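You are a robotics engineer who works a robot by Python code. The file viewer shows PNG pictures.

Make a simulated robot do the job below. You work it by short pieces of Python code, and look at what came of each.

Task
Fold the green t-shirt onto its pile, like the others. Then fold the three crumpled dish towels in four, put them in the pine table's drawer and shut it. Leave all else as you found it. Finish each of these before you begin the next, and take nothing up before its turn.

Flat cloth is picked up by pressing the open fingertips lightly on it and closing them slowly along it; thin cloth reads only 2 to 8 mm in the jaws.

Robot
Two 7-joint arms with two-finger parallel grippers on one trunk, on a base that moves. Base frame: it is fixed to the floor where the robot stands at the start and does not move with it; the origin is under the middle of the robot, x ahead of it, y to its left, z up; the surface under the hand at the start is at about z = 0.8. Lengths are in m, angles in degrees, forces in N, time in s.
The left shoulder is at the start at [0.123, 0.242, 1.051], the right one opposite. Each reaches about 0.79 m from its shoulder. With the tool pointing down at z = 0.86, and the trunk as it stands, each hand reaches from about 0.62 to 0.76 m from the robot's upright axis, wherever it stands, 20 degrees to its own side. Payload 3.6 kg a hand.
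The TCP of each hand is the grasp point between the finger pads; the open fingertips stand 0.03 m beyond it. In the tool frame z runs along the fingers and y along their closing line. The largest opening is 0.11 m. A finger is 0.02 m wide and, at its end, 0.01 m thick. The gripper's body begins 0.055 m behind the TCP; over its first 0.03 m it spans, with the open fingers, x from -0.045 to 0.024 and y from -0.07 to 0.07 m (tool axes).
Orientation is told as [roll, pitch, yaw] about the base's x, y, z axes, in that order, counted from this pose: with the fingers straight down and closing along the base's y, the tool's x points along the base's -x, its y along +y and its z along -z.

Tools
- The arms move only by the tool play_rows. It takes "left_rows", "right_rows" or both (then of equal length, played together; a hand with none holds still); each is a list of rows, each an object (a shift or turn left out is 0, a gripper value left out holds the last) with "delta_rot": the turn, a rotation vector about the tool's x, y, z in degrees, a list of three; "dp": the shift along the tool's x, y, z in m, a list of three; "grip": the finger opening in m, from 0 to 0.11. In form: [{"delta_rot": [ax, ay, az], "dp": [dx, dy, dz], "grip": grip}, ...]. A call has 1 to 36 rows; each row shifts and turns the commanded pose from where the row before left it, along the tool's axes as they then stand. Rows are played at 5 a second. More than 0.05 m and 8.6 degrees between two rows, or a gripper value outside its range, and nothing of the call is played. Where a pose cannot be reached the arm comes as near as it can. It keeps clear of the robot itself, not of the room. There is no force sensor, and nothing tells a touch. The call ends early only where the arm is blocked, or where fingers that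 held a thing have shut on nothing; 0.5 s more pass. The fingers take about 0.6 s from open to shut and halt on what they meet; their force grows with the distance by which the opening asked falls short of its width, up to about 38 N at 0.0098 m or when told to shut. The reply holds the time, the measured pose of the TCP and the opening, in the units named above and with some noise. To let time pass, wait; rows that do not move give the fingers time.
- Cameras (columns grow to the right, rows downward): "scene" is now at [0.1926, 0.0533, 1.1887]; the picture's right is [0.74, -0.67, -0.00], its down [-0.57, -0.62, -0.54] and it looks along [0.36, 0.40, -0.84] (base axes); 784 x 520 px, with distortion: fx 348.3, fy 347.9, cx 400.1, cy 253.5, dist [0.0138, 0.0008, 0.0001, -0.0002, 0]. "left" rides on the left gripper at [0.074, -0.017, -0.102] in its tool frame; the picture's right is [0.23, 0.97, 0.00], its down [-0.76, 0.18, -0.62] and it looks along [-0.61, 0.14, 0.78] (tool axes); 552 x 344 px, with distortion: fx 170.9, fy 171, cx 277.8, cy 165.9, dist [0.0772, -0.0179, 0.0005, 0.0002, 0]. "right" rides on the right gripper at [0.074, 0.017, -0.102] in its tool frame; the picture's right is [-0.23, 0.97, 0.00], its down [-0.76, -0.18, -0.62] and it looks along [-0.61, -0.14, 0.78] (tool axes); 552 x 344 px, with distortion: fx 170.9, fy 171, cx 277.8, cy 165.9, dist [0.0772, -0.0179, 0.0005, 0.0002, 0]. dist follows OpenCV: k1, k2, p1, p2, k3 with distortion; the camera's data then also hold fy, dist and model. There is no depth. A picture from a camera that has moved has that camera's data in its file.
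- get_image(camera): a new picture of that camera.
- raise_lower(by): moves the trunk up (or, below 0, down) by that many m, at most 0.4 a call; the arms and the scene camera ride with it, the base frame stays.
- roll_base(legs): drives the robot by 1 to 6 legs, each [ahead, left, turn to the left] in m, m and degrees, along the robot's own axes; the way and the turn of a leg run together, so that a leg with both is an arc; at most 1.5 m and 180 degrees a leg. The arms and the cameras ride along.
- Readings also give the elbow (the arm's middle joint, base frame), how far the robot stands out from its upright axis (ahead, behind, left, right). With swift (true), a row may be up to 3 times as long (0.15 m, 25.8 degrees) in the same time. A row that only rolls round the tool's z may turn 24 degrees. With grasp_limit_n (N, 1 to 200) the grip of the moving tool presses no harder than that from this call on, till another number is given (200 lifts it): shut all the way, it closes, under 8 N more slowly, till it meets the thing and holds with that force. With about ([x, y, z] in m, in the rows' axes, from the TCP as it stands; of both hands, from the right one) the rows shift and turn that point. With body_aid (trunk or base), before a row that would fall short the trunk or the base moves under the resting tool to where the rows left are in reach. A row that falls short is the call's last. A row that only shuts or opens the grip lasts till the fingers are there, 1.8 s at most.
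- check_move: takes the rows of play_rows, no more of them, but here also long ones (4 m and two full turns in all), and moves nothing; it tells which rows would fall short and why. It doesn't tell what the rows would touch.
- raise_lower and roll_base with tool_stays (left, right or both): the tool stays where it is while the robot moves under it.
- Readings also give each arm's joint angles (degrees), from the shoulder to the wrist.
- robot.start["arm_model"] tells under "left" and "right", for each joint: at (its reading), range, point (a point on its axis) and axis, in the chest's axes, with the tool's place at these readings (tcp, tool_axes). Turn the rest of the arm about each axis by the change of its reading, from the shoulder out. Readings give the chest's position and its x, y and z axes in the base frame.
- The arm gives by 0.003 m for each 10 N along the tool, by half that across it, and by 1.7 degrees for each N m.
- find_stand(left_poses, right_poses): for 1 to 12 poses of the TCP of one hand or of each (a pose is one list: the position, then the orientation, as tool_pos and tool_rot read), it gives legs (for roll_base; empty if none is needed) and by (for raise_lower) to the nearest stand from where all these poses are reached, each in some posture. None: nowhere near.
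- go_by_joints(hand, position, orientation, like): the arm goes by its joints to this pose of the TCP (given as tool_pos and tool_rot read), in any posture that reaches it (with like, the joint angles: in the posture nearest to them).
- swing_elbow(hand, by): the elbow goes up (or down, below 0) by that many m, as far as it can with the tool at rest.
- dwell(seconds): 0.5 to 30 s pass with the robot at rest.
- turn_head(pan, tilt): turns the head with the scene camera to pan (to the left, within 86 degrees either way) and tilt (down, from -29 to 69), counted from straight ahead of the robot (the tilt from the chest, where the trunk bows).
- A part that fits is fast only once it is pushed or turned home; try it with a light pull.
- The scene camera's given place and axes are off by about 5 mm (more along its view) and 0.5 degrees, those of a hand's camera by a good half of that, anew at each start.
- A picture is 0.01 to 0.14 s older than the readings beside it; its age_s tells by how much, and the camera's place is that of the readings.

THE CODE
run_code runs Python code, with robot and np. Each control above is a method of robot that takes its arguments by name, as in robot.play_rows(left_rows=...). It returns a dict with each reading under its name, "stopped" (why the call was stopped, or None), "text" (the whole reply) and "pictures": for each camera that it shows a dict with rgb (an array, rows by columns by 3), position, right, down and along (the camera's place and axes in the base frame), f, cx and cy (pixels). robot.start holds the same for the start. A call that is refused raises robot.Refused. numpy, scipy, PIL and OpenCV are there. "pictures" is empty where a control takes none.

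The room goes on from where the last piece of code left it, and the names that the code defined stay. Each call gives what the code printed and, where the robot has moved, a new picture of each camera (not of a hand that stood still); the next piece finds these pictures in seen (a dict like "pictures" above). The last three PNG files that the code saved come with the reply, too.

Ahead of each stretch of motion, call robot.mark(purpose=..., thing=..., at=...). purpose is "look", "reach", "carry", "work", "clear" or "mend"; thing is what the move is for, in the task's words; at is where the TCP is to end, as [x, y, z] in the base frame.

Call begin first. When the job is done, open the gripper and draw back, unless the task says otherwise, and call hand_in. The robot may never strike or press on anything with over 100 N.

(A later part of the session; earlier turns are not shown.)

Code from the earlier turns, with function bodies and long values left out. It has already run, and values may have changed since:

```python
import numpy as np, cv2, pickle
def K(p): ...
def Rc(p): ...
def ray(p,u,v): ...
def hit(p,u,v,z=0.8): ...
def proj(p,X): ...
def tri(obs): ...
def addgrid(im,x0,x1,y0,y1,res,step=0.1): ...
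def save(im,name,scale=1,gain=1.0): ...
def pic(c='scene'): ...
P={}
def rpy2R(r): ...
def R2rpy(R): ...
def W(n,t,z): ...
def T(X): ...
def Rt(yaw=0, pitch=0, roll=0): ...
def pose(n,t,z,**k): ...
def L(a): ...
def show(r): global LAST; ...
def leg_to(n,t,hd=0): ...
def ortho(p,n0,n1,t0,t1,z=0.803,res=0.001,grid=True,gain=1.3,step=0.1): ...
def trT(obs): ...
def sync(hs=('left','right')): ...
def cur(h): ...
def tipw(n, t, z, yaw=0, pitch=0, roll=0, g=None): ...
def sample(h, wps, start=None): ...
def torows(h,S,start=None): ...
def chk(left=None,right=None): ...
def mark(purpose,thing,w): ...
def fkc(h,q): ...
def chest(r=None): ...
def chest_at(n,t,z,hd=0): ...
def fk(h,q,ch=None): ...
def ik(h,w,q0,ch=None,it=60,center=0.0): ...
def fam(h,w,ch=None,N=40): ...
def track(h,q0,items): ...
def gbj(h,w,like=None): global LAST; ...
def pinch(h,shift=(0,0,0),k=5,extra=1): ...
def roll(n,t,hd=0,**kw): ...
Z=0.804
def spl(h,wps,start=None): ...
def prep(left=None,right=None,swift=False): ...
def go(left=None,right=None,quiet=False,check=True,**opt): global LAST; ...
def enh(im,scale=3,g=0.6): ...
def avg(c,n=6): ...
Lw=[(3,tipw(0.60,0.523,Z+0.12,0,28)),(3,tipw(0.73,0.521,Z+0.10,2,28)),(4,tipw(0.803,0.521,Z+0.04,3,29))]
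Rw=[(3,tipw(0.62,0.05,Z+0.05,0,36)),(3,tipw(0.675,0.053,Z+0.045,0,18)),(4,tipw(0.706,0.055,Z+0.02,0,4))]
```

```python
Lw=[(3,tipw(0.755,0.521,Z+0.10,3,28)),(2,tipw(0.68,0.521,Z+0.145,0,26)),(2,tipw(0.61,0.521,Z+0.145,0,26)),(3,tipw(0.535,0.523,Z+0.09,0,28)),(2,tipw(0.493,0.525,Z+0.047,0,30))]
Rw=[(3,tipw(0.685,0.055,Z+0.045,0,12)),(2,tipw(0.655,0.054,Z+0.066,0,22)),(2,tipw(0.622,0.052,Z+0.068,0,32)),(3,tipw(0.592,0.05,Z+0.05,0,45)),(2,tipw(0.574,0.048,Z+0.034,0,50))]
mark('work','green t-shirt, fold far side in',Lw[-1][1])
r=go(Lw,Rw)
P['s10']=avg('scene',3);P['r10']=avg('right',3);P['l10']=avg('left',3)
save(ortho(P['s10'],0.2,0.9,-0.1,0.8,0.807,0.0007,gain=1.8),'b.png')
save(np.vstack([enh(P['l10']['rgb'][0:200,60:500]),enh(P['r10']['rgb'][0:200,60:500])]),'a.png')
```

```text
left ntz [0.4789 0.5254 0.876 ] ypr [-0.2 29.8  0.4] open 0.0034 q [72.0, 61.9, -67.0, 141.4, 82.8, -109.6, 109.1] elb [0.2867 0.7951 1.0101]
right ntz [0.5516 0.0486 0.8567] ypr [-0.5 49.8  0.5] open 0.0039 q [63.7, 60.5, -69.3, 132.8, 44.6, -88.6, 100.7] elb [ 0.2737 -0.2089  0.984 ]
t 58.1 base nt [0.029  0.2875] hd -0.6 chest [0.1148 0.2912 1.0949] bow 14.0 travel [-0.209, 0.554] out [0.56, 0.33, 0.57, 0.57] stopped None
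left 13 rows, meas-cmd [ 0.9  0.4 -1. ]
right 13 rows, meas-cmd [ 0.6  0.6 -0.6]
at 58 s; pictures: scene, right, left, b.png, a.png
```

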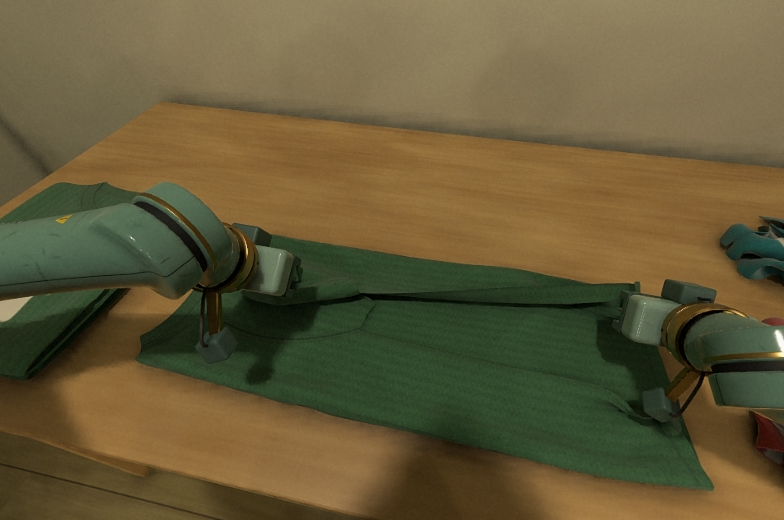

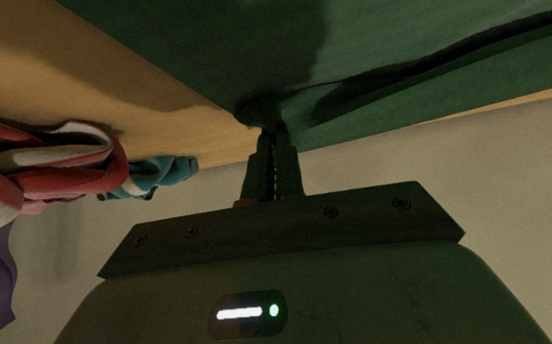

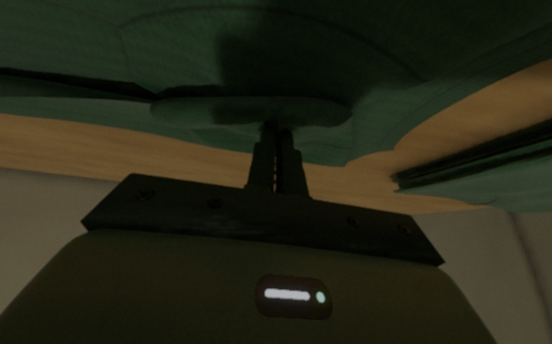

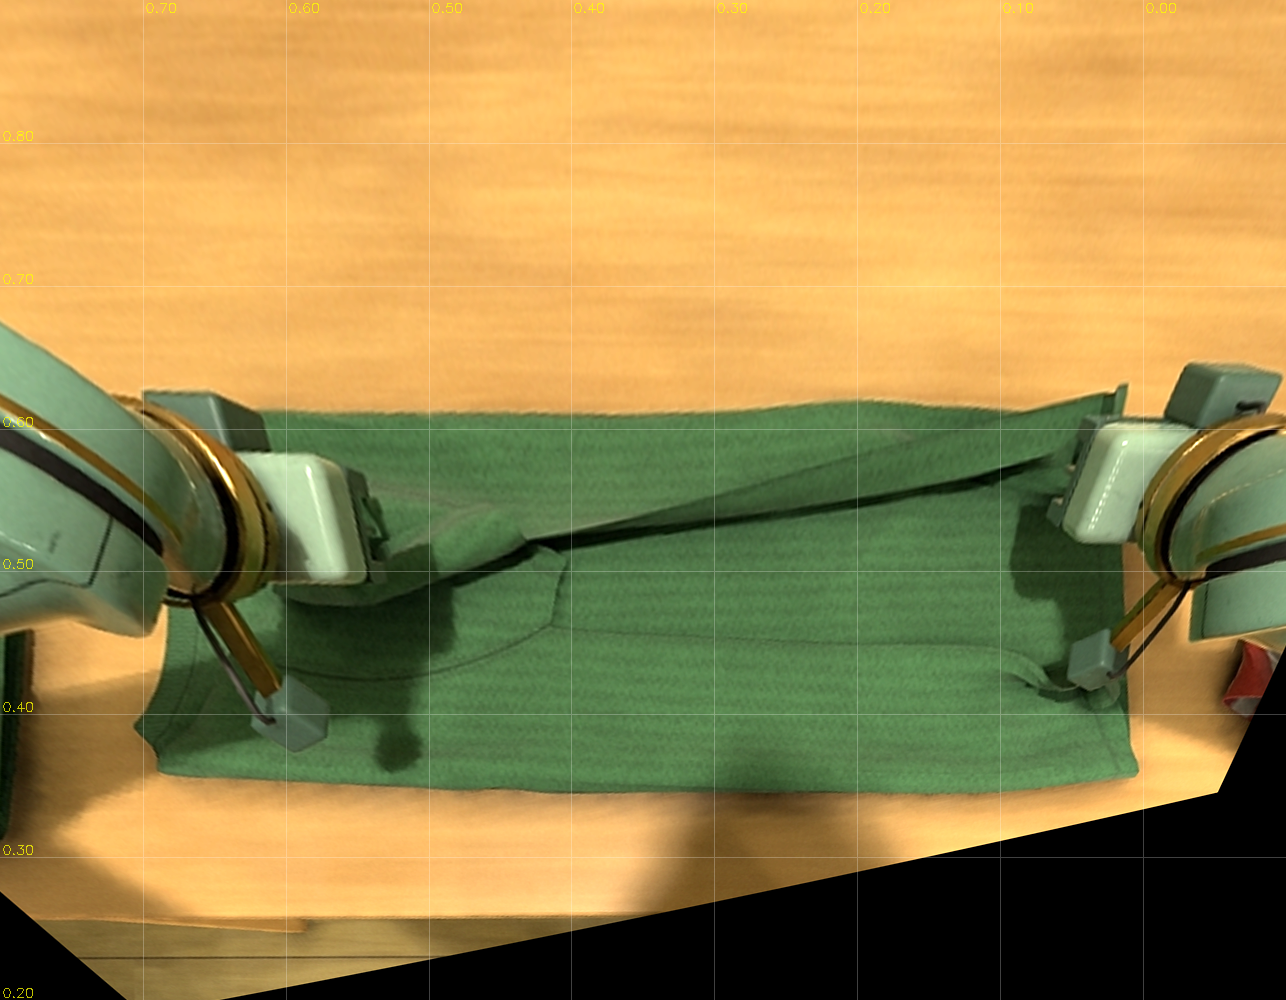

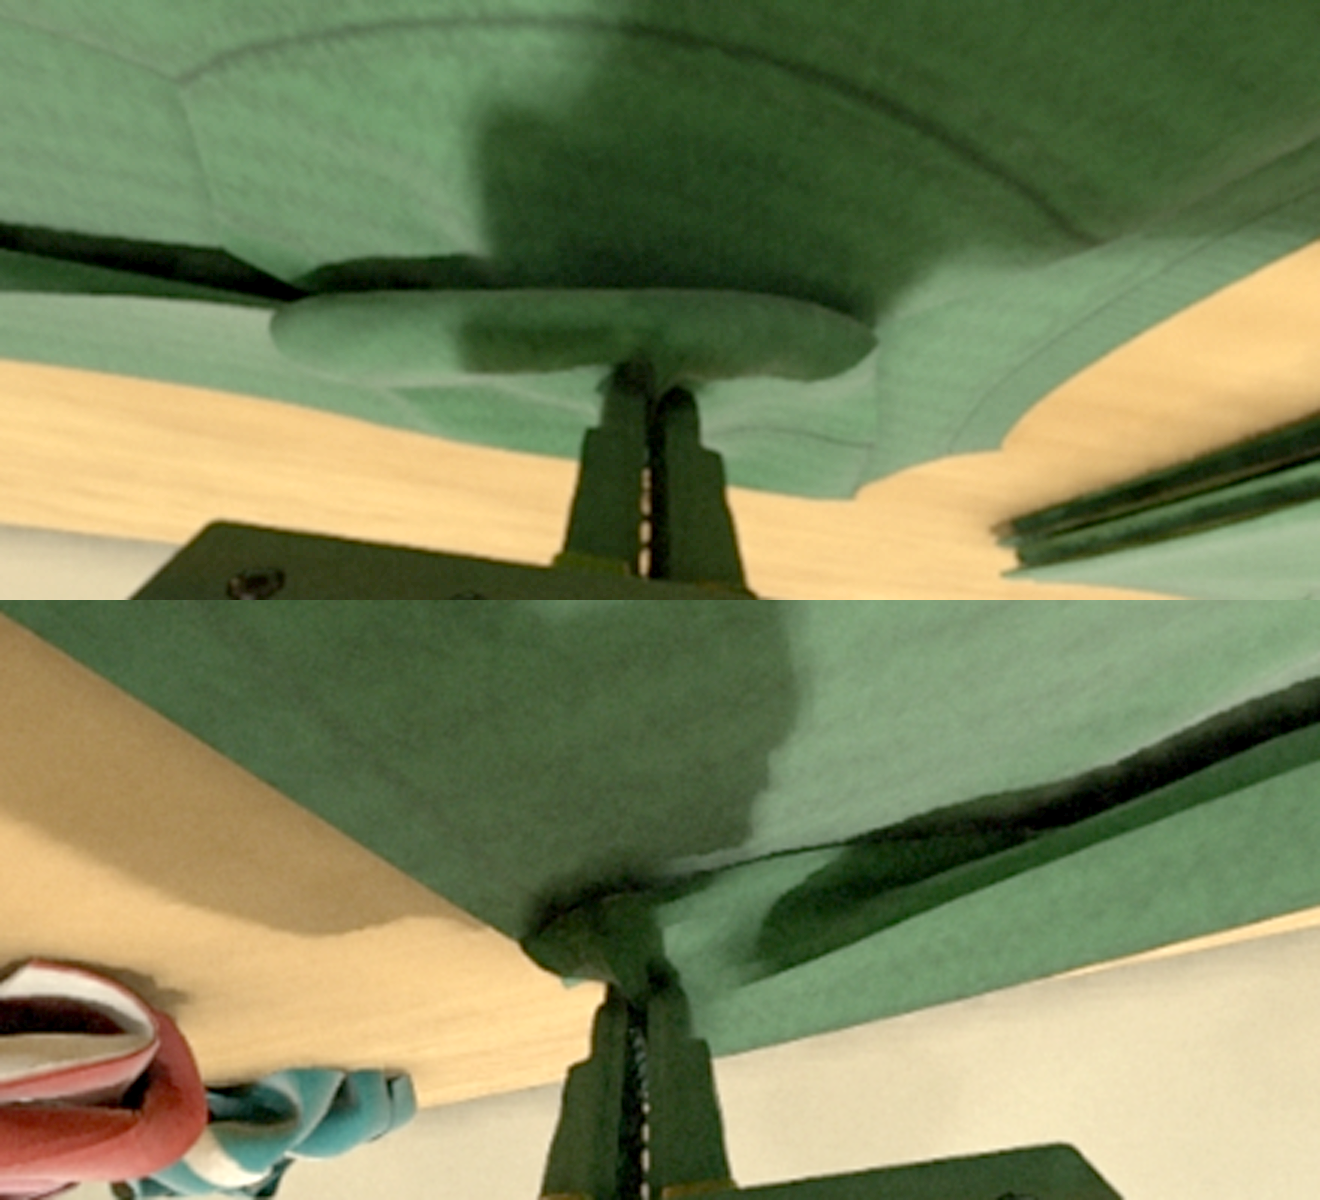

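```python
Lw=[(2,tipw(0.488,0.525,Z+0.042,0,30)),(3,tipw(0.488,0.525,Z+0.042,0,30,0,0.04)),(3,tipw(0.47,0.52,Z+0.06,0,18,0,0.04)),(5,tipw(0.55,0.40,Z+0.12,0,5,0,0.04))]
Rw=[(2,tipw(0.558,0.046,Z+0.034,0,50)),(3,tipw(0.558,0.046,Z+0.034,0,50,0,0.04)),(3,tipw(0.51,0.046,Z+0.045,0,36,0,0.04)),(5,tipw(0.42,0.11,Z+0.11,0,5,0,0.04))]
mark('clear','green t-shirt',Lw[-1][1])
r=go(Lw,Rw)
P['s11']=avg('scene',3);P['r11']=avg('right',3);P['l11']=avg('left',3)
save(ortho(P['s11'],0.2,0.9,-0.1,0.8,0.807,0.0007,gain=1.8),'b.png')
save(np.vstack([enh(P['l11']['rgb'][0:200,0:552],2.6),enh(P['r11']['rgb'][0:200,0:552],2.6)]),'a.png')
```

```text
left ntz [0.5479 0.4001 0.9527] ypr [-0.2  4.7  0.3] open 0.0389 q [99.3, 28.9, -74.9, 102.1, 129.8, -128.0, 117.2] elb [0.4212 0.6581 1.077 ]
right ntz [0.4175 0.1093 0.9438] ypr [0.2 5.  0.2] open 0.0389 q [98.5, 49.8, -74.4, 136.4, 134.2, -124.3, 128.8] elb [ 0.3541 -0.1712  1.0789]
t 61.9 base nt [0.029  0.2875] hd -0.6 chest [0.1141 0.2913 1.0966] bow 13.9 travel [-0.209, 0.554] out [0.56, 0.33, 0.44, 0.53] stopped None
left 14 rows, meas-cmd [ 0.5  0.1 -1.2]
right 14 rows, meas-cmd [ 0.1 -0.7 -0.1]
at 62 s; pictures: scene, right, left, b.png, a.png
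```

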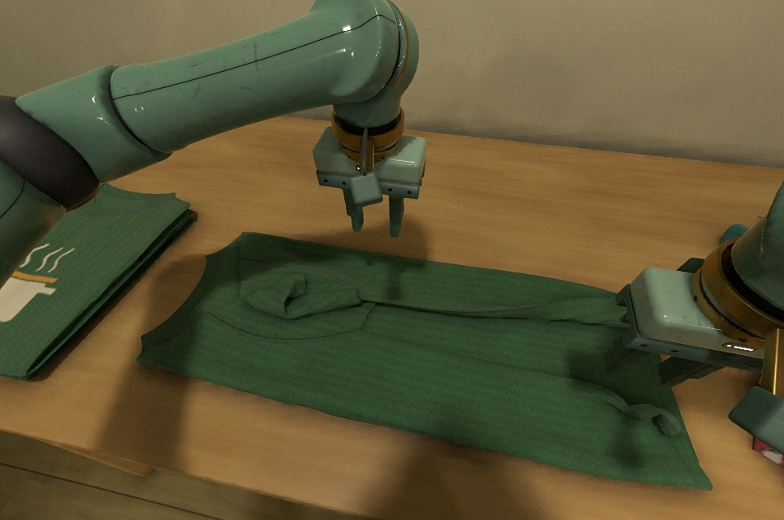

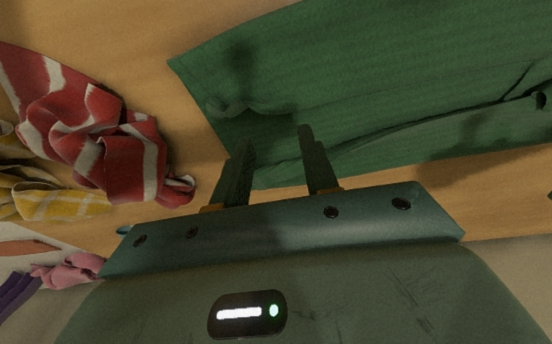

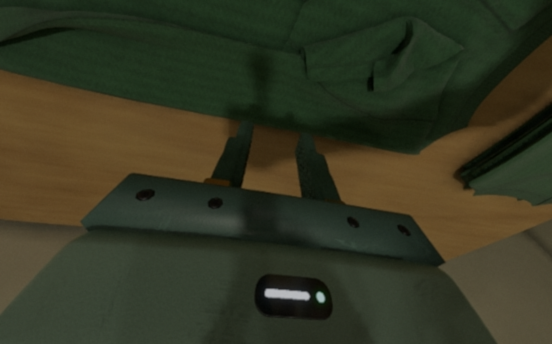

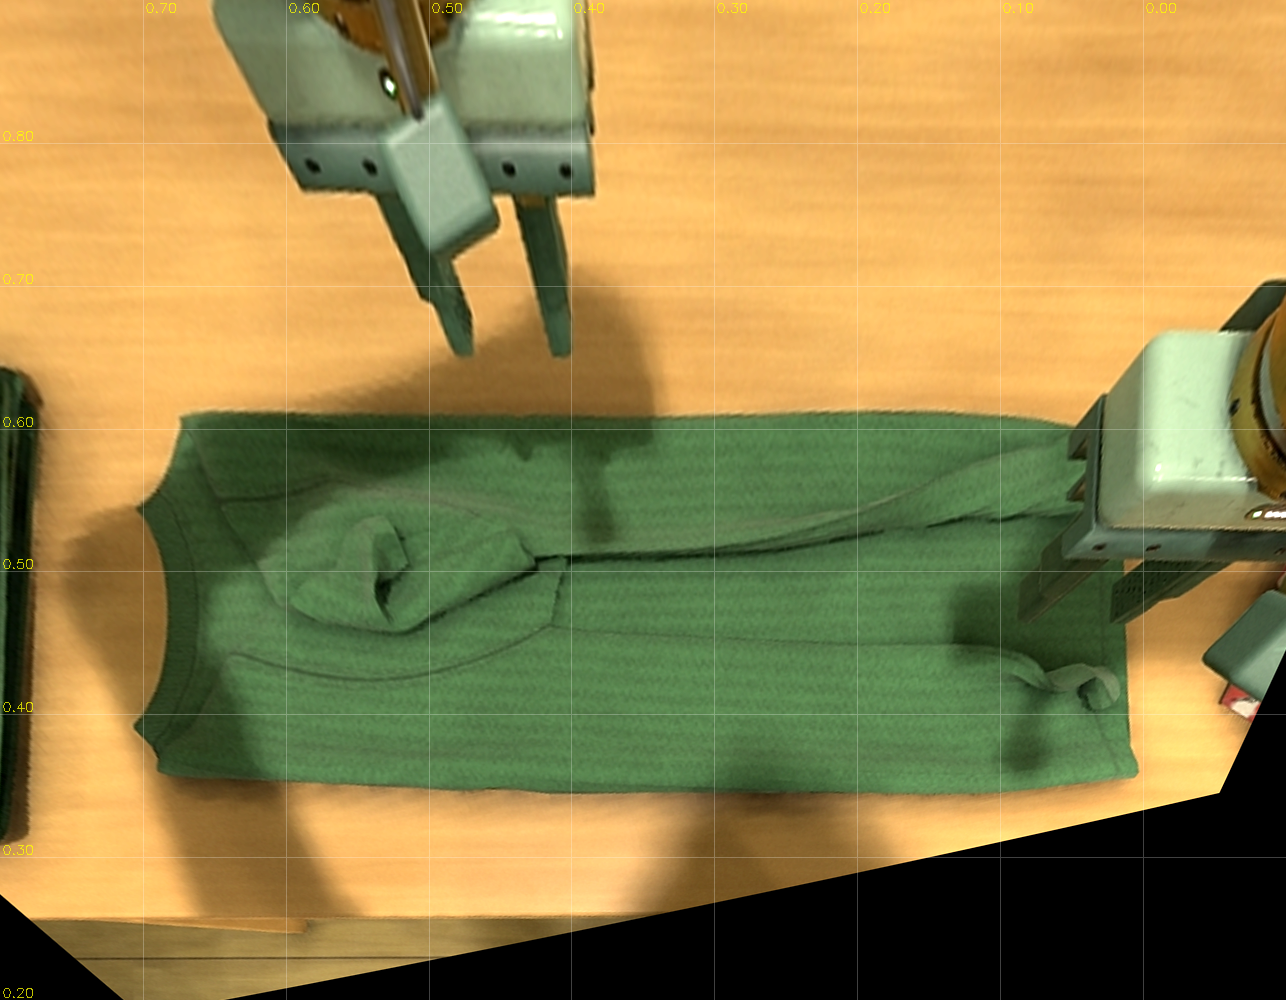

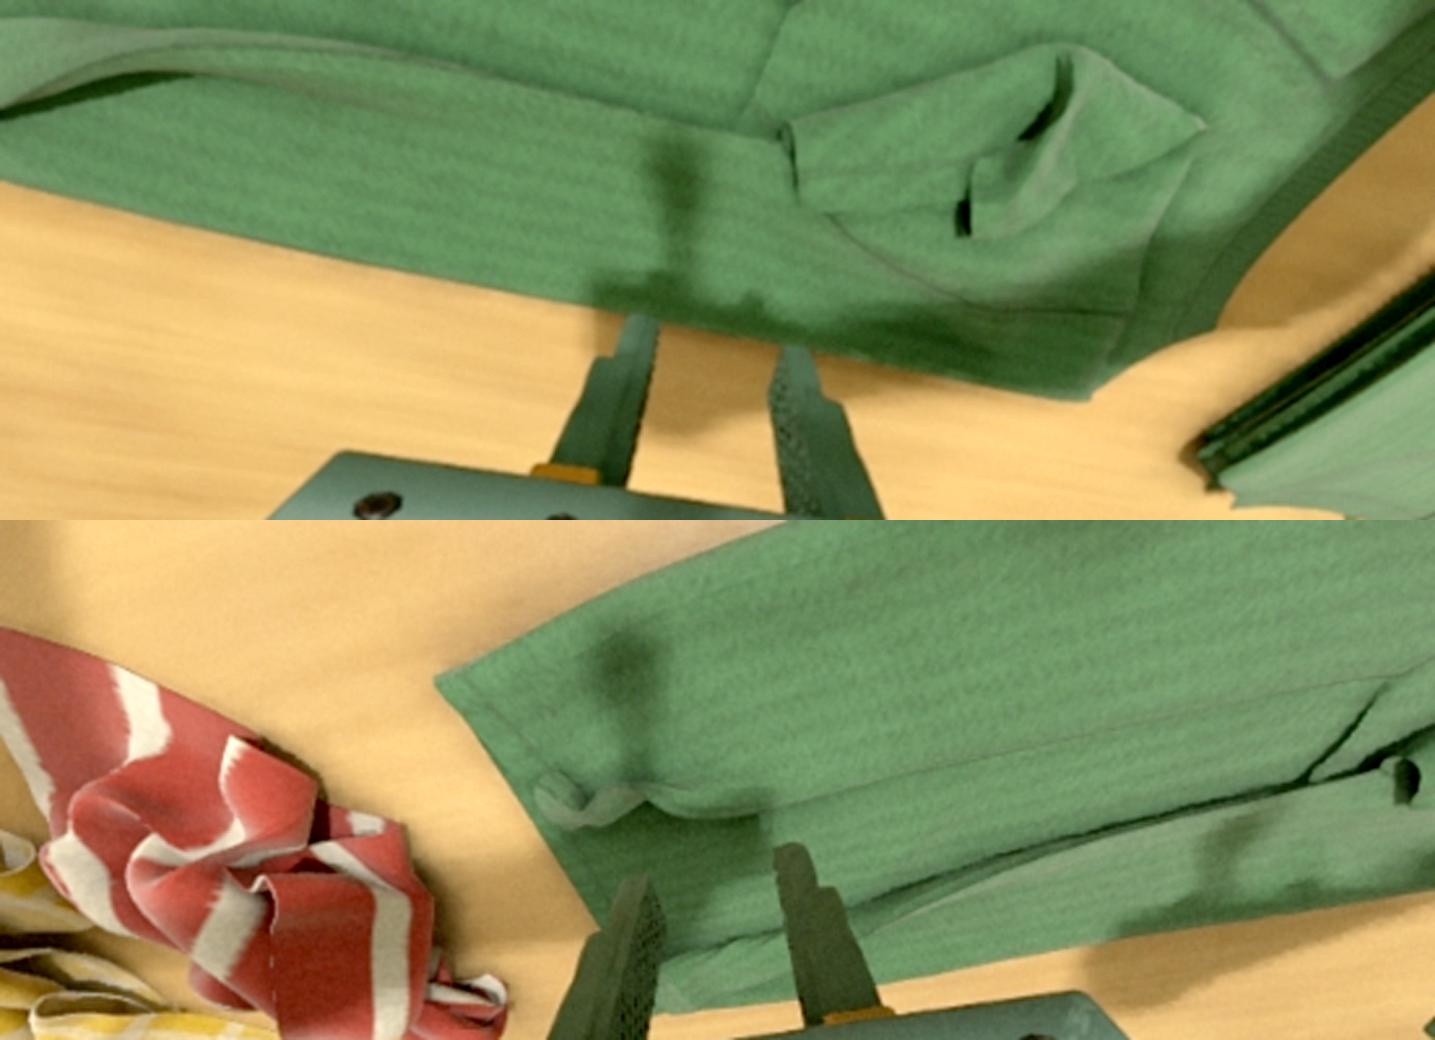

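```python
mark('reach','green t-shirt, hem',tipw(0.58,0.045,Z))
r=roll(0.03,0.115)
P['s12']=avg('scene',3);P['r12']=avg('right',3);P['l12']=avg('left',3)
save(np.hstack([ortho(P['l12'],0.3,0.7,-0.1,0.25,0.808,0.0005,gain=2.5,step=0.05),ortho(P['r12'],0.3,0.7,-0.1,0.25,0.808,0.0005,gain=2,step=0.05)]),'a.png')
save(ortho(P['s12'],0.2,0.9,-0.2,0.8,0.807,0.0007,gain=1.8),'b.png')
```

```text
left ntz [0.5488 0.233  0.9521] ypr [0.4 4.9 0.1] open 0.0389 q [99.1, 29.2, -74.7, 102.5, 129.4, -127.8, 117.2] elb [0.4191 0.4902 1.0759]
right ntz [ 0.4219 -0.0594  0.9439] ypr [0.7 5.  0.2] open 0.0389 q [98.4, 49.8, -74.3, 136.3, 134.2, -124.2, 128.7] elb [ 0.3607 -0.3415  1.0781]
t 63.9 base nt [0.0282 0.1145] hd 0.2 chest [0.1164 0.1196 1.0964] bow 13.9 travel [-0.21, 0.554] out [0.56, 0.32, 0.44, 0.53] stopped None
at 64 s; pictures: scene, right, left, a.png, b.png
```

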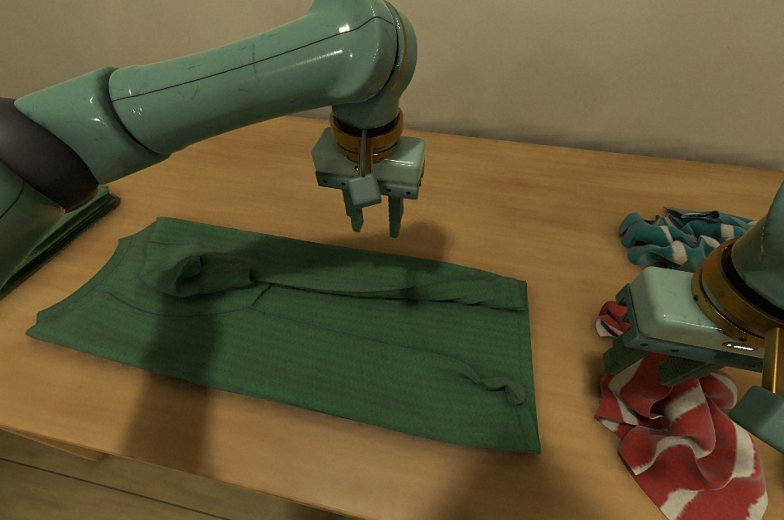

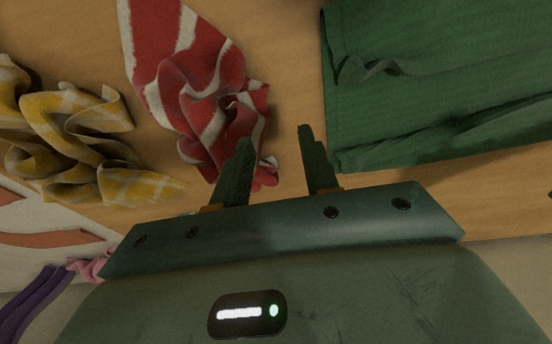

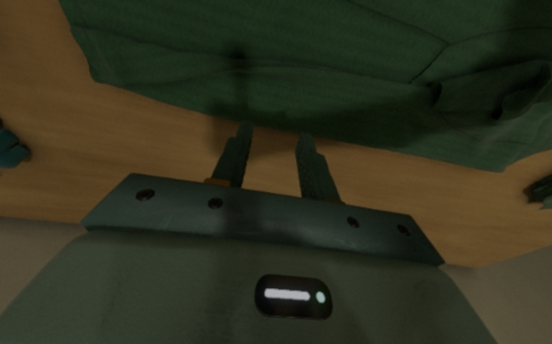

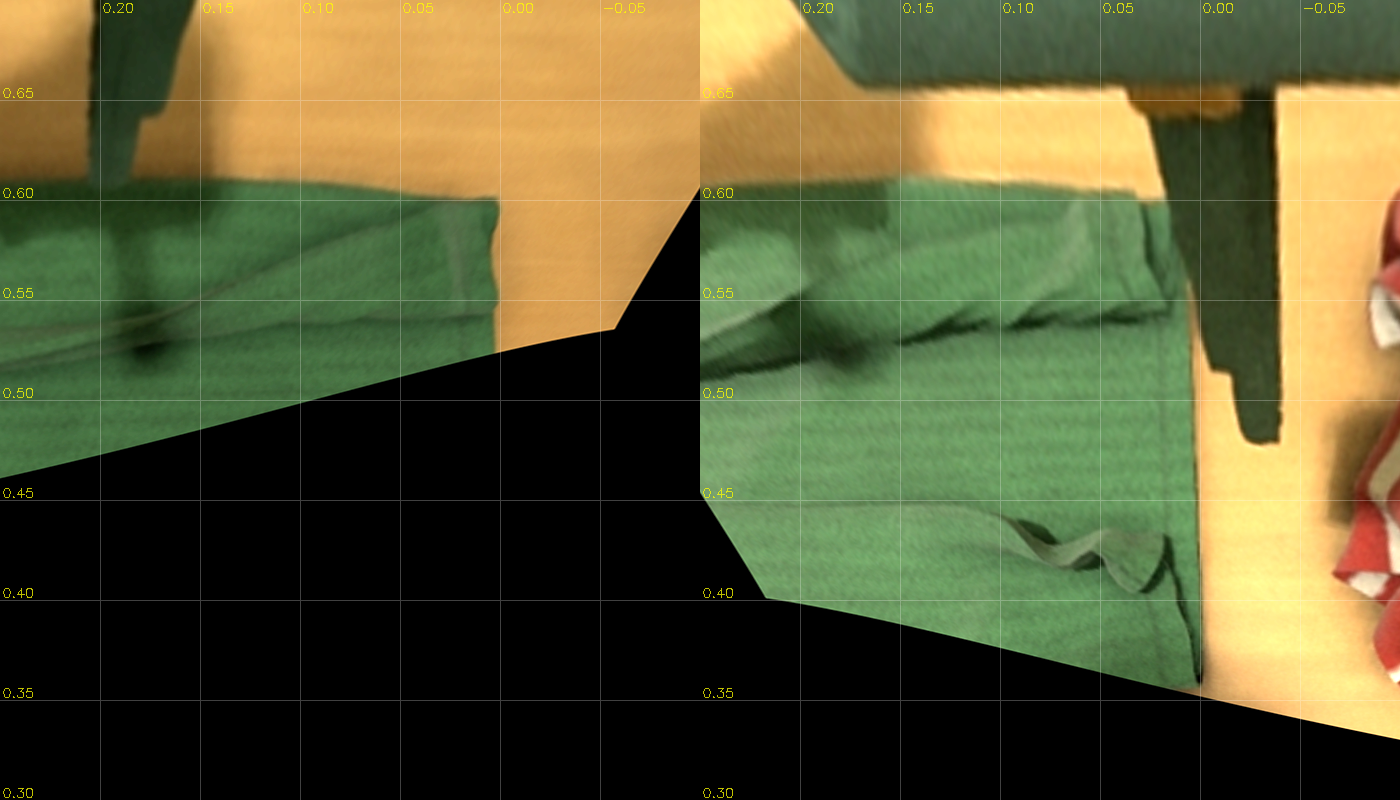

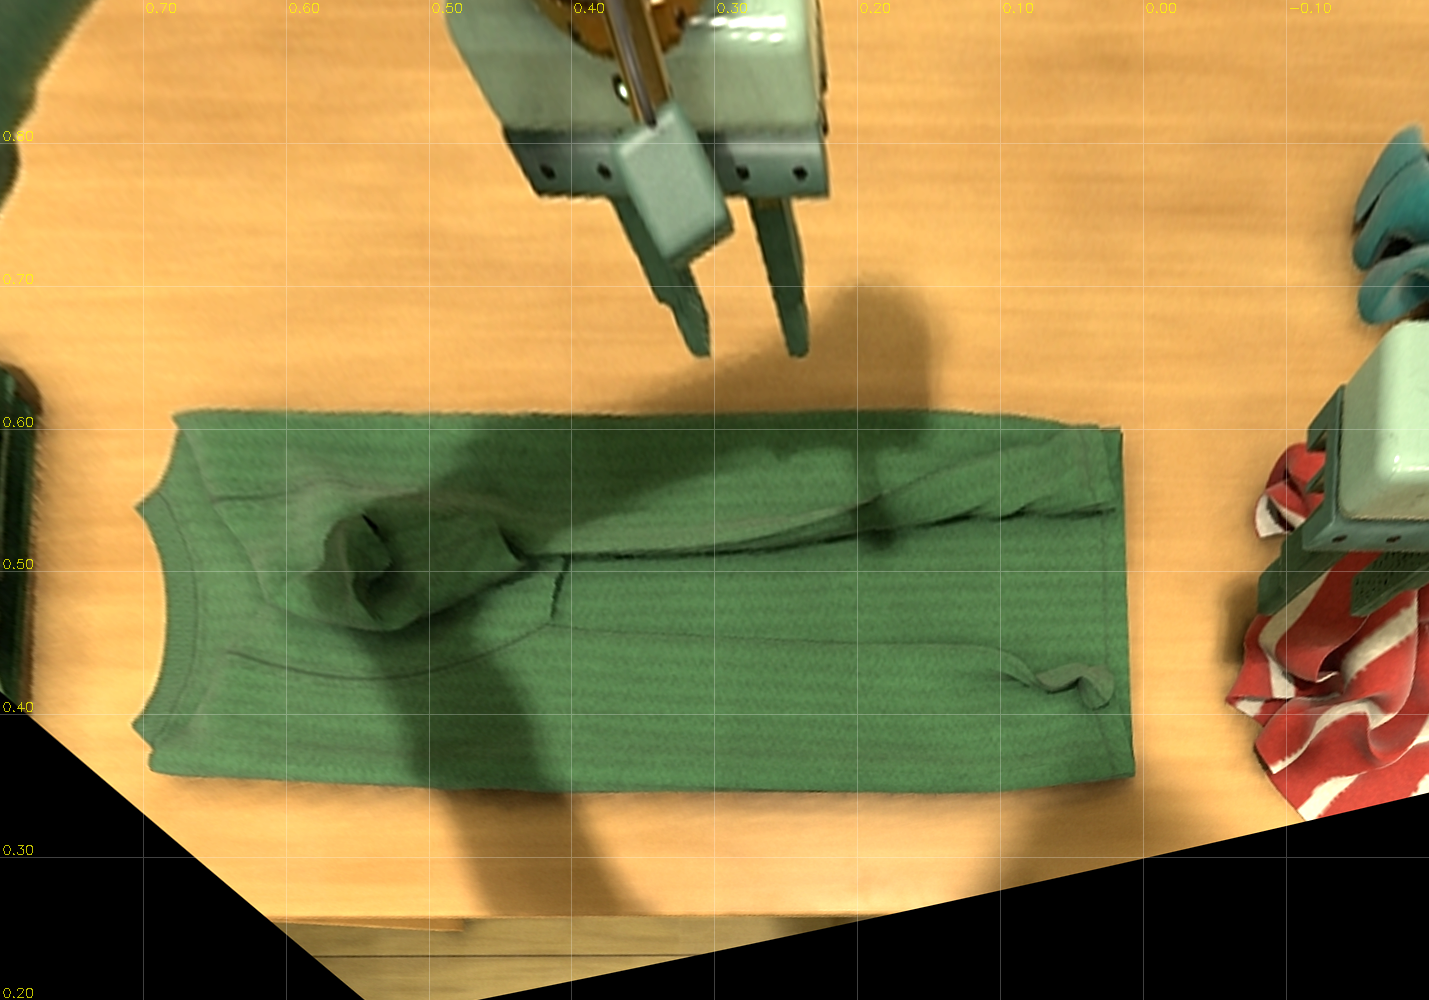

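```python
Lw=[(7,tipw(0.574,0.025,Z+0.035,0,0,4,0.042)),(3,tipw(0.574,0.019,0.803,0,0,6,0.042))]
Rw=[(7,tipw(0.387,0.012,Z+0.04,0,0,4,0.042)),(3,tipw(0.385,0.015,0.802,0,0,5,0.042))]
r=go(Lw,Rw)
mark('work','green t-shirt, fold in half',tipw(0.574,0.66,Z+0.03))
r=go(pinch('left',(0,0.014,0),k=5),pinch('right',(0,0.015,0),k=5))
```

```text
left ntz [0.5741 0.0161 0.8348] ypr [0.  0.1 6.1] open 0.042 q [90.3, -18.3, -80.4, 45.3, 108.1, -118.2, 101.9] elb [0.4146 0.238  1.03  ]
right ntz [0.3844 0.0126 0.8334] ypr [0.1 0.2 4.8] open 0.0418 q [79.0, 38.1, -80.7, 135.3, 109.7, -115.8, 132.9] elb [ 0.3784 -0.2902  0.9863]
t 66.6 base nt [0.0281 0.1147] hd 0.2 chest [0.1156 0.1194 1.0971] bow 13.9 travel [-0.21, 0.554] out [0.6, 0.32, 0.31, 0.48] stopped None
left 11 rows, meas-cmd [0.1 0.2 2. ]
right 11 rows, meas-cmd [-0.6  0.2  1.5]
left ntz [0.5732 0.0287 0.8359] ypr [-0.2 -0.   6. ] open 0.0053 q [90.1, -14.8, -80.4, 50.7, 109.4, -119.4, 104.0] elb [0.4215 0.2559 1.0269]
right ntz [0.3846 0.0267 0.8342] ypr [ 0.2 -0.   5.1] open 0.0043 q [79.9, 35.2, -81.3, 133.8, 109.9, -115.7, 134.2] elb [ 0.3872 -0.277   0.9861]
t 68.5 base nt [0.0281 0.1147] hd 0.2 chest [0.1155 0.1193 1.097 ] bow 13.9 travel [-0.21, 0.554] out [0.6, 0.32, 0.31, 0.46] stopped None
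left 6 rows, meas-cmd [-0.8 -1.1  3.1]
right 6 rows, meas-cmd [-0.4 -0.6  2.3]
at 68 s; pictures: scene, right, left
```

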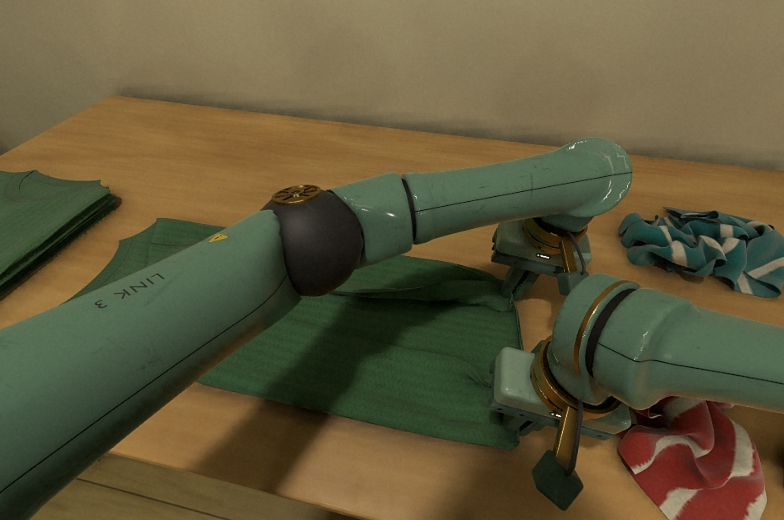

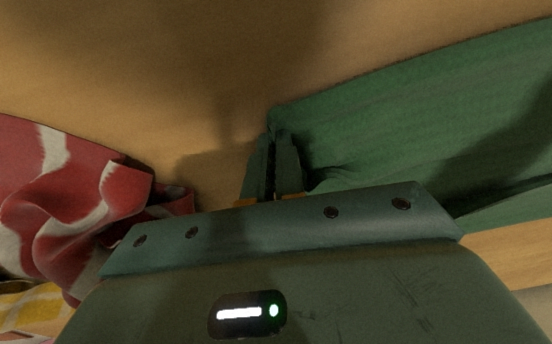

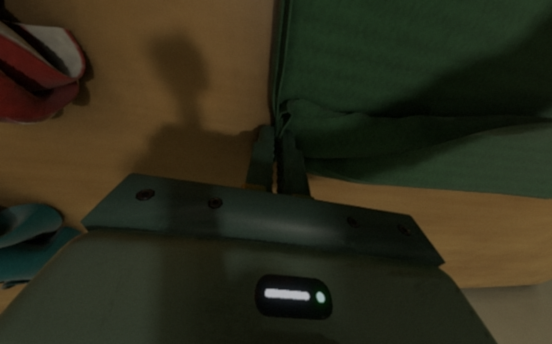

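```python
Lw=[(3,tipw(0.574,0.05,Z+0.05,0,0,4)),(4,tipw(0.575,0.115,Z+0.155,0,0,0))]
Rw=[(3,tipw(0.385,0.047,Z+0.05,0,0,4)),(4,tipw(0.384,0.112,Z+0.155,0,0,0))]
r=go(Lw,Rw)
P['r13']=avg('right',3);P['l13']=avg('left',3)
save(np.vstack([enh(P['l13']['rgb'][0:220,0:552],2.6),enh(P['r13']['rgb'][0:220,0:552],2.6)]),'a.png')
```

```text
left ntz [0.5749 0.1151 0.9901] ypr [-0.1  0.2  0. ] open 0.0049 q [106.2, 5.7, -76.1, 75.1, 136.0, -131.2, 116.8] elb [0.4463 0.3661 1.1111]
right ntz [0.383 0.113 0.989] ypr [ 0.2  0.2 -0.1] open 0.0043 q [111.7, 13.7, -79.4, 120.0, 143.4, -119.7, 148.7] elb [ 0.4432 -0.1669  1.139 ]
t 71.0 base nt [0.0281 0.1147] hd 0.2 chest [0.1165 0.1197 1.0958] bow 14.0 travel [-0.21, 0.554] out [0.6, 0.32, 0.32, 0.35] stopped None
left 7 rows, meas-cmd [-0.1  0.1  1.1]
right 7 rows, meas-cmd [-1.  1. -0.]
at 71 s; pictures: scene, right, left, a.png
```

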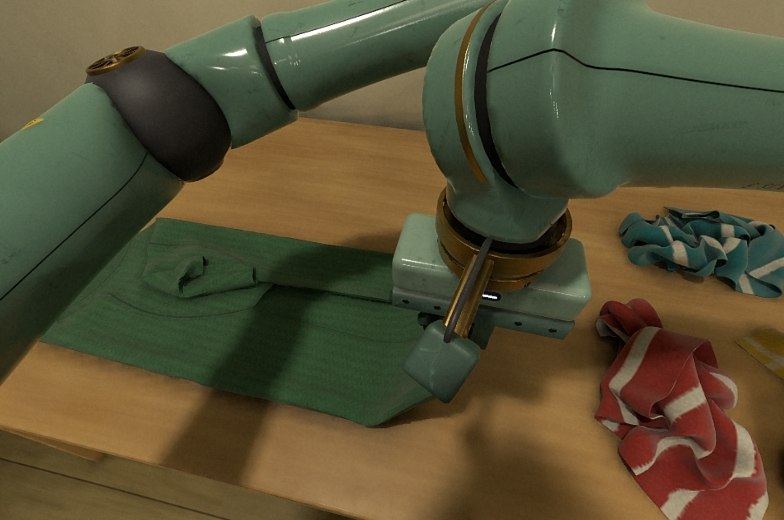

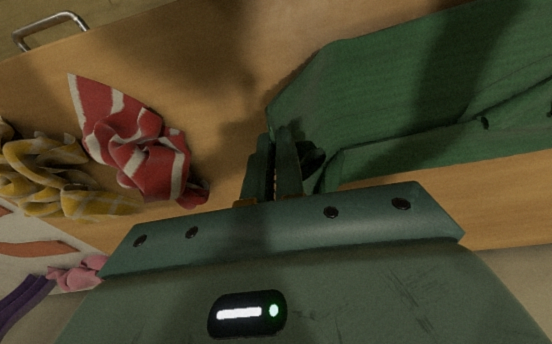

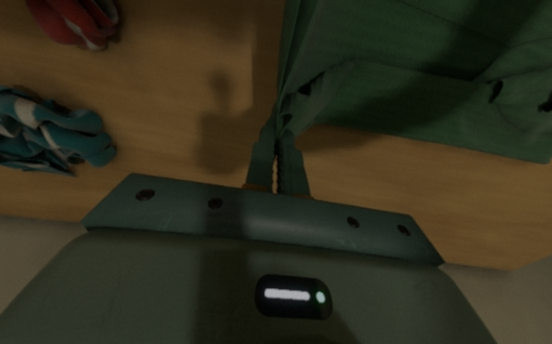

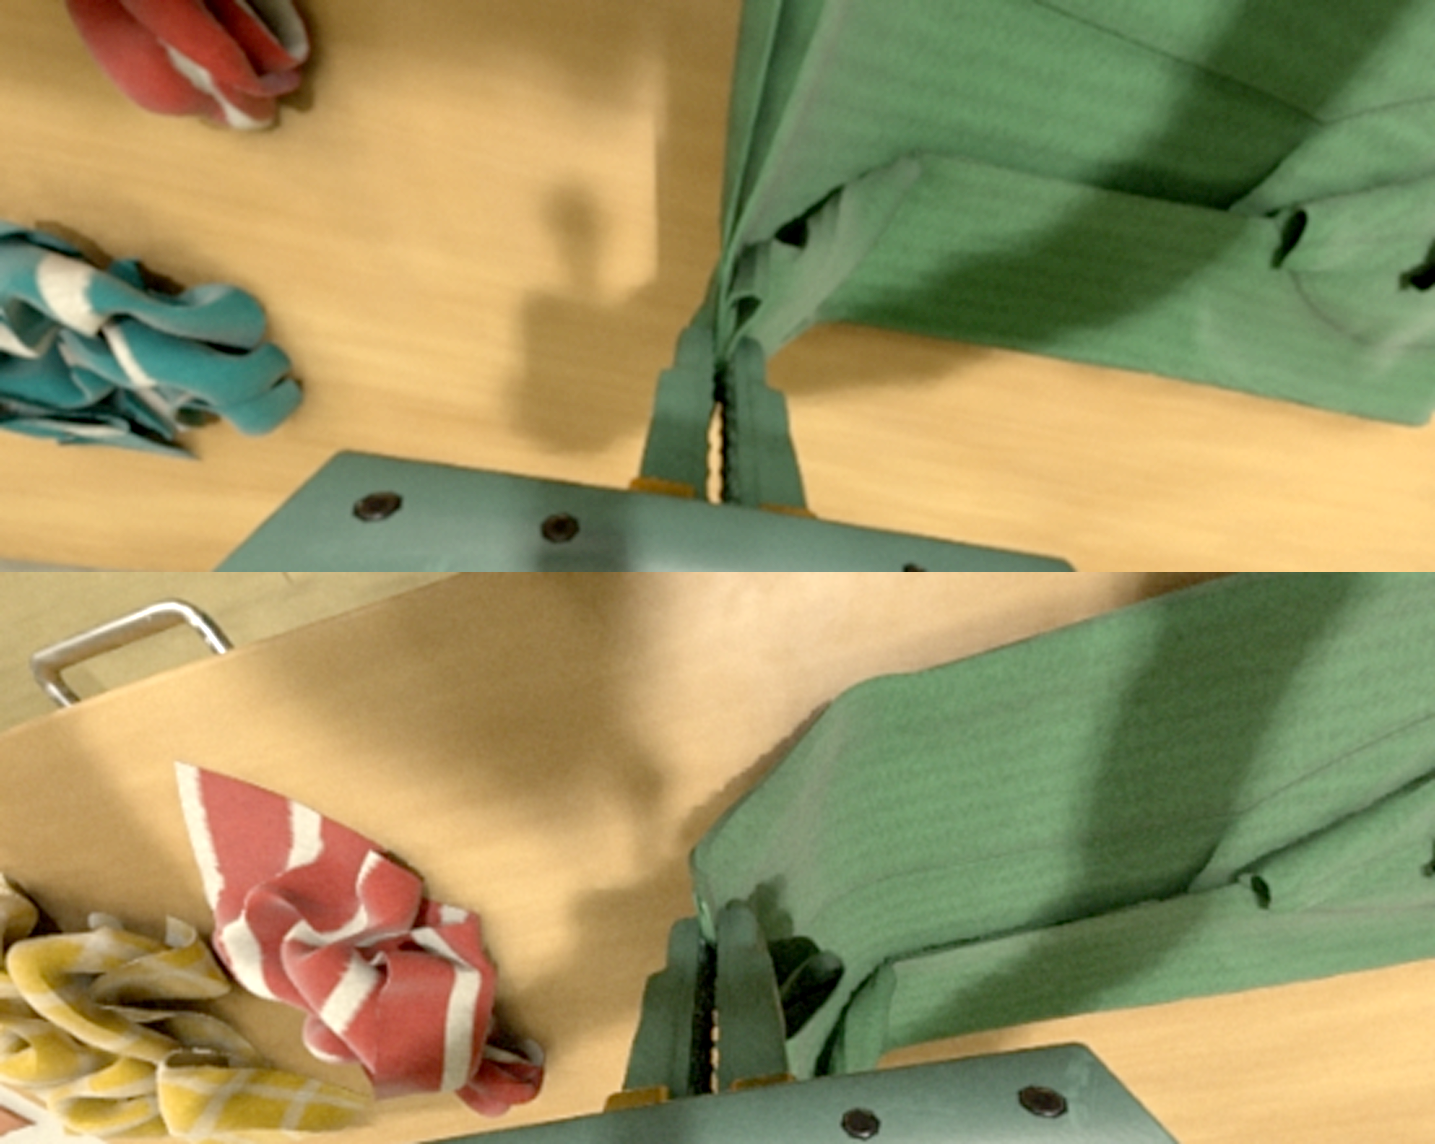

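```python
r=roll(0.03,0.495)
P['s14']=avg('scene',3);P['r14']=avg('right',3);P['l14']=avg('left',3)
save(np.hstack([ortho(P['l14'],0.28,0.7,0.4,0.8,0.808,0.0005,gain=2.5,step=0.05),ortho(P['r14'],0.28,0.7,0.4,0.8,0.808,0.0005,gain=2,step=0.05)]),'a.png')
```

```text
left ntz [0.5752 0.4973 0.9896] ypr [-0.1  0.2  0. ] open 0.0049 q [106.1, 5.6, -76.1, 75.1, 136.0, -131.2, 116.8] elb [0.447  0.7474 1.11  ]
right ntz [0.3833 0.495  0.9888] ypr [ 0.1  0.2 -0.1] open 0.0043 q [111.7, 13.8, -79.4, 120.0, 143.4, -119.7, 148.7] elb [0.4435 0.2149 1.1389]
t 74.3 base nt [0.0297 0.498 ] hd 0.5 chest [0.1168 0.5019 1.0959] bow 14.0 travel [-0.209, 0.554] out [0.6, 0.32, 0.32, 0.35] stopped None
at 75 s; pictures: scene, right, left, a.png
```

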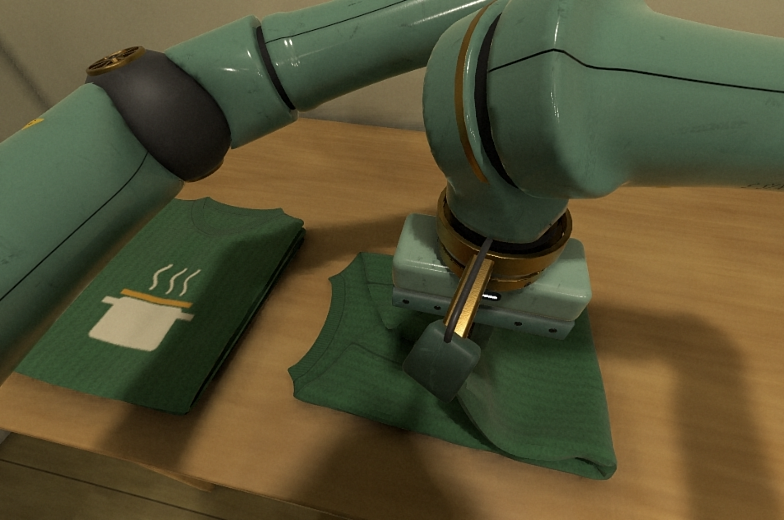

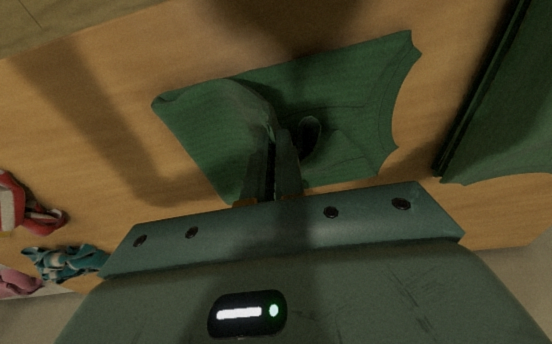

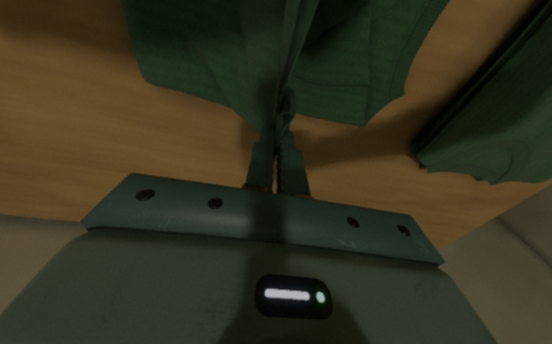

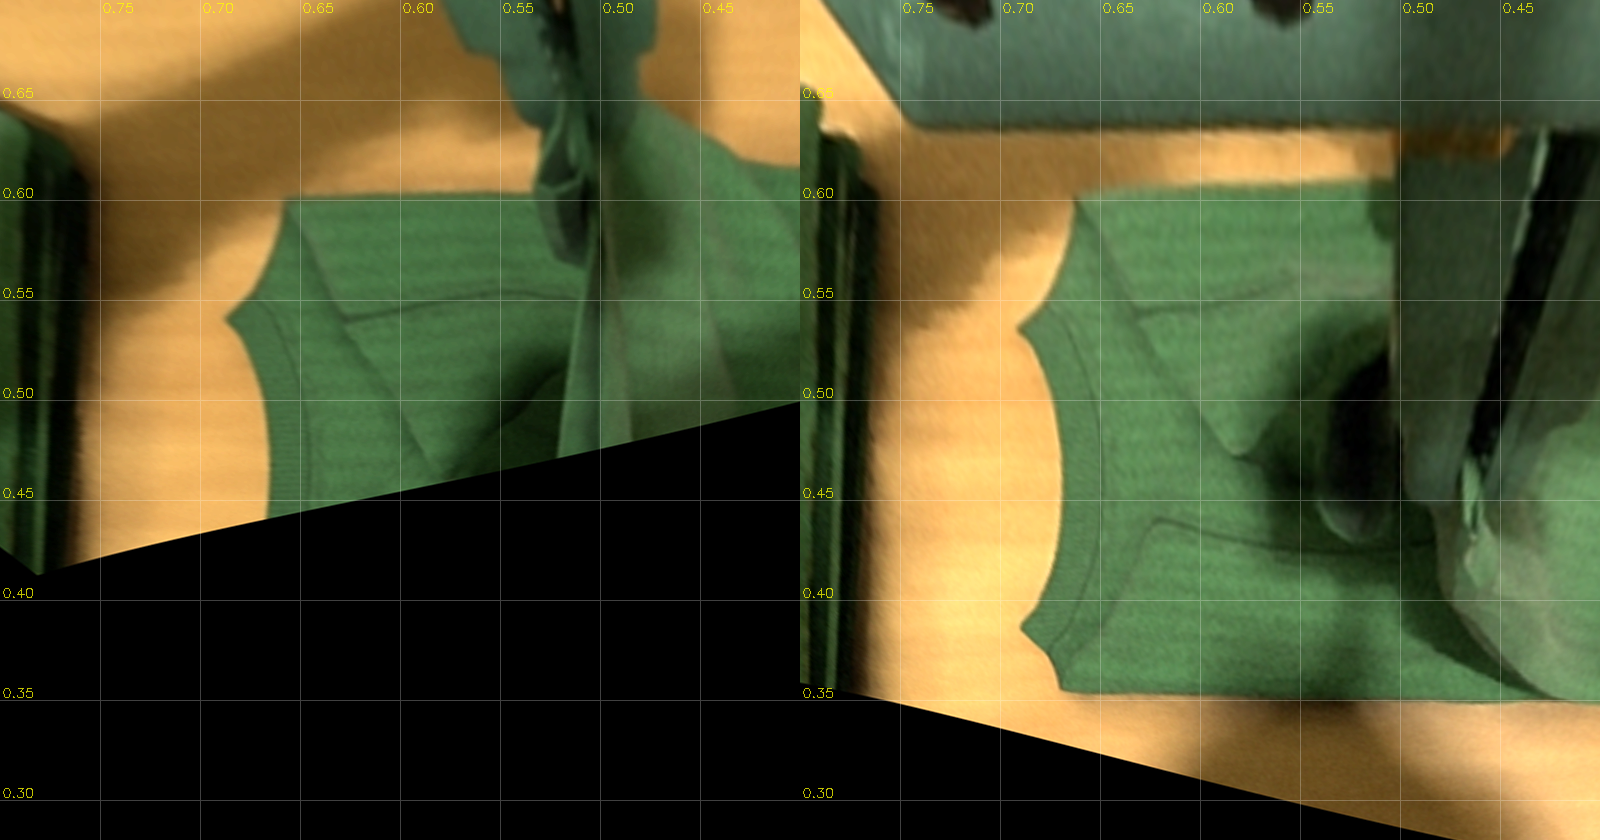

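```python
print(T(hit(P['r14'],152,103,0.812)),T(hit(P['l14'],145,80,0.812)))
Lw=[(4,tipw(0.574,0.575,Z+0.09,0,0,-15)),(5,tipw(0.573,0.637,Z+0.024,0,0,-32))]
Rw=[(4,tipw(0.384,0.578,Z+0.09,0,0,-15)),(5,tipw(0.383,0.642,Z+0.022,0,0,-32))]
r=go(Lw,Rw)
P['s15']=avg('scene',3);P['r15']=avg('right',3);P['l15']=avg('left',3)
save(np.vstack([enh(P['l15']['rgb'][0:220,0:552],2.6),enh(P['r15']['rgb'][0:220,0:552],2.6)]),'a.png')
save(ortho(P['s15'],0.2,0.8,0.2,1.1,0.812,0.0007,gain=1.8),'b.png')
```

```text
[0.3599 0.2972 0.812 ] [0.6076 0.3074 0.812 ]
Traceback (most recent call last):
  File "code36", line 5, in <module>
    r=go(Lw,Rw)
  File "code24", line 32, in go
    if 'every row is in reach' not in c['text']: raise RuntimeError('not played (%d rows): '%N+c['text'])
                                                 ^^^^^^^^^^^^^^^^^^^^^^^^^^^^^^^^^^^^^^^^^^^^^^^^^^^^^^^^
RuntimeError: not played (9 rows): right hand would fall short: row 7, 8, 9 (row 7: joint 2 at its end (1 is at the shoulder); short by 0.011 m and 2.0 degrees; no clear posture reaches the last pose from here; it does with the base 0.071 m ahead and 0.071 to the left; it does with the tool turned by [16.0, 23.0, -11.0] degrees about the base axes; with body_aid the robot looks for a place from which the rows are in reach)
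at 75 s; pictures: scene
```

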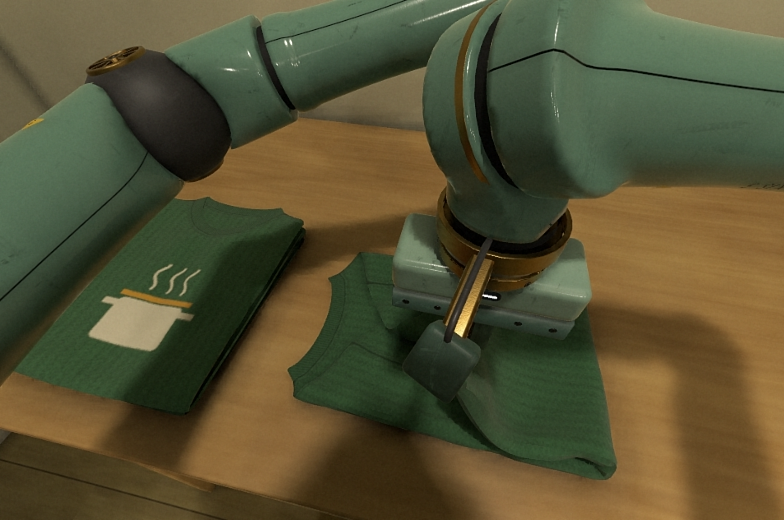

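```python
Lw=[(4,tipw(0.574,0.575,Z+0.09,0,0,-10)),(5,tipw(0.573,0.637,Z+0.024,0,0,-25))]
for rl in (-20,-16,-12,-8):
    Rw=[(4,tipw(0.384,0.578,Z+0.09,0,0,rl/2)),(5,tipw(0.383,0.642,Z+0.022,0,0,rl))]
    try:
        r=go(Lw,Rw); print(rl); break
    except RuntimeError as e: print(rl,str(e)[:150])
P['s15']=avg('scene',3);P['r15']=avg('right',3);P['l15']=avg('left',3)
save(np.vstack([enh(P['l15']['rgb'][0:220,0:552],2.6),enh(P['r15']['rgb'][0:220,0:552],2.6)]),'a.png')
save(ortho(P['s15'],0.2,0.8,0.2,1.1,0.812,0.0007,gain=1.8),'b.png')
```

```text
-20 not played (9 rows): right hand would fall short: row 9 (row 9: joint 2 at its end (1 is at the shoulder); short by 0.016 m and 2.0 degrees; no clear 
left ntz [0.5726 0.6495 0.8559] ypr [  0.   -0.  -24.8] open 0.0051 q [69.2, 36.6, -51.4, 96.7, 114.9, -107.9, 83.1] elb [0.3602 0.9122 0.9561]
right ntz [0.3844 0.6493 0.8547] ypr [  0.    0.1 -15.8] open 0.0043 q [89.3, -23.6, -87.8, 76.2, 133.2, -142.4, 155.5] elb [0.4017 0.4117 1.023 ]
t 77.5 base nt [0.0297 0.4976] hd 0.5 chest [0.1167 0.5012 1.0957] bow 14.0 travel [-0.209, 0.554] out [0.6, 0.32, 0.49, 0.31] stopped None
left 9 rows, meas-cmd [-0.4 -0.2  0.7]
right 9 rows, meas-cmd [ 1.4 -0.9 -0.1]
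-16
at 78 s; pictures: scene, right, left, a.png, b.png
```

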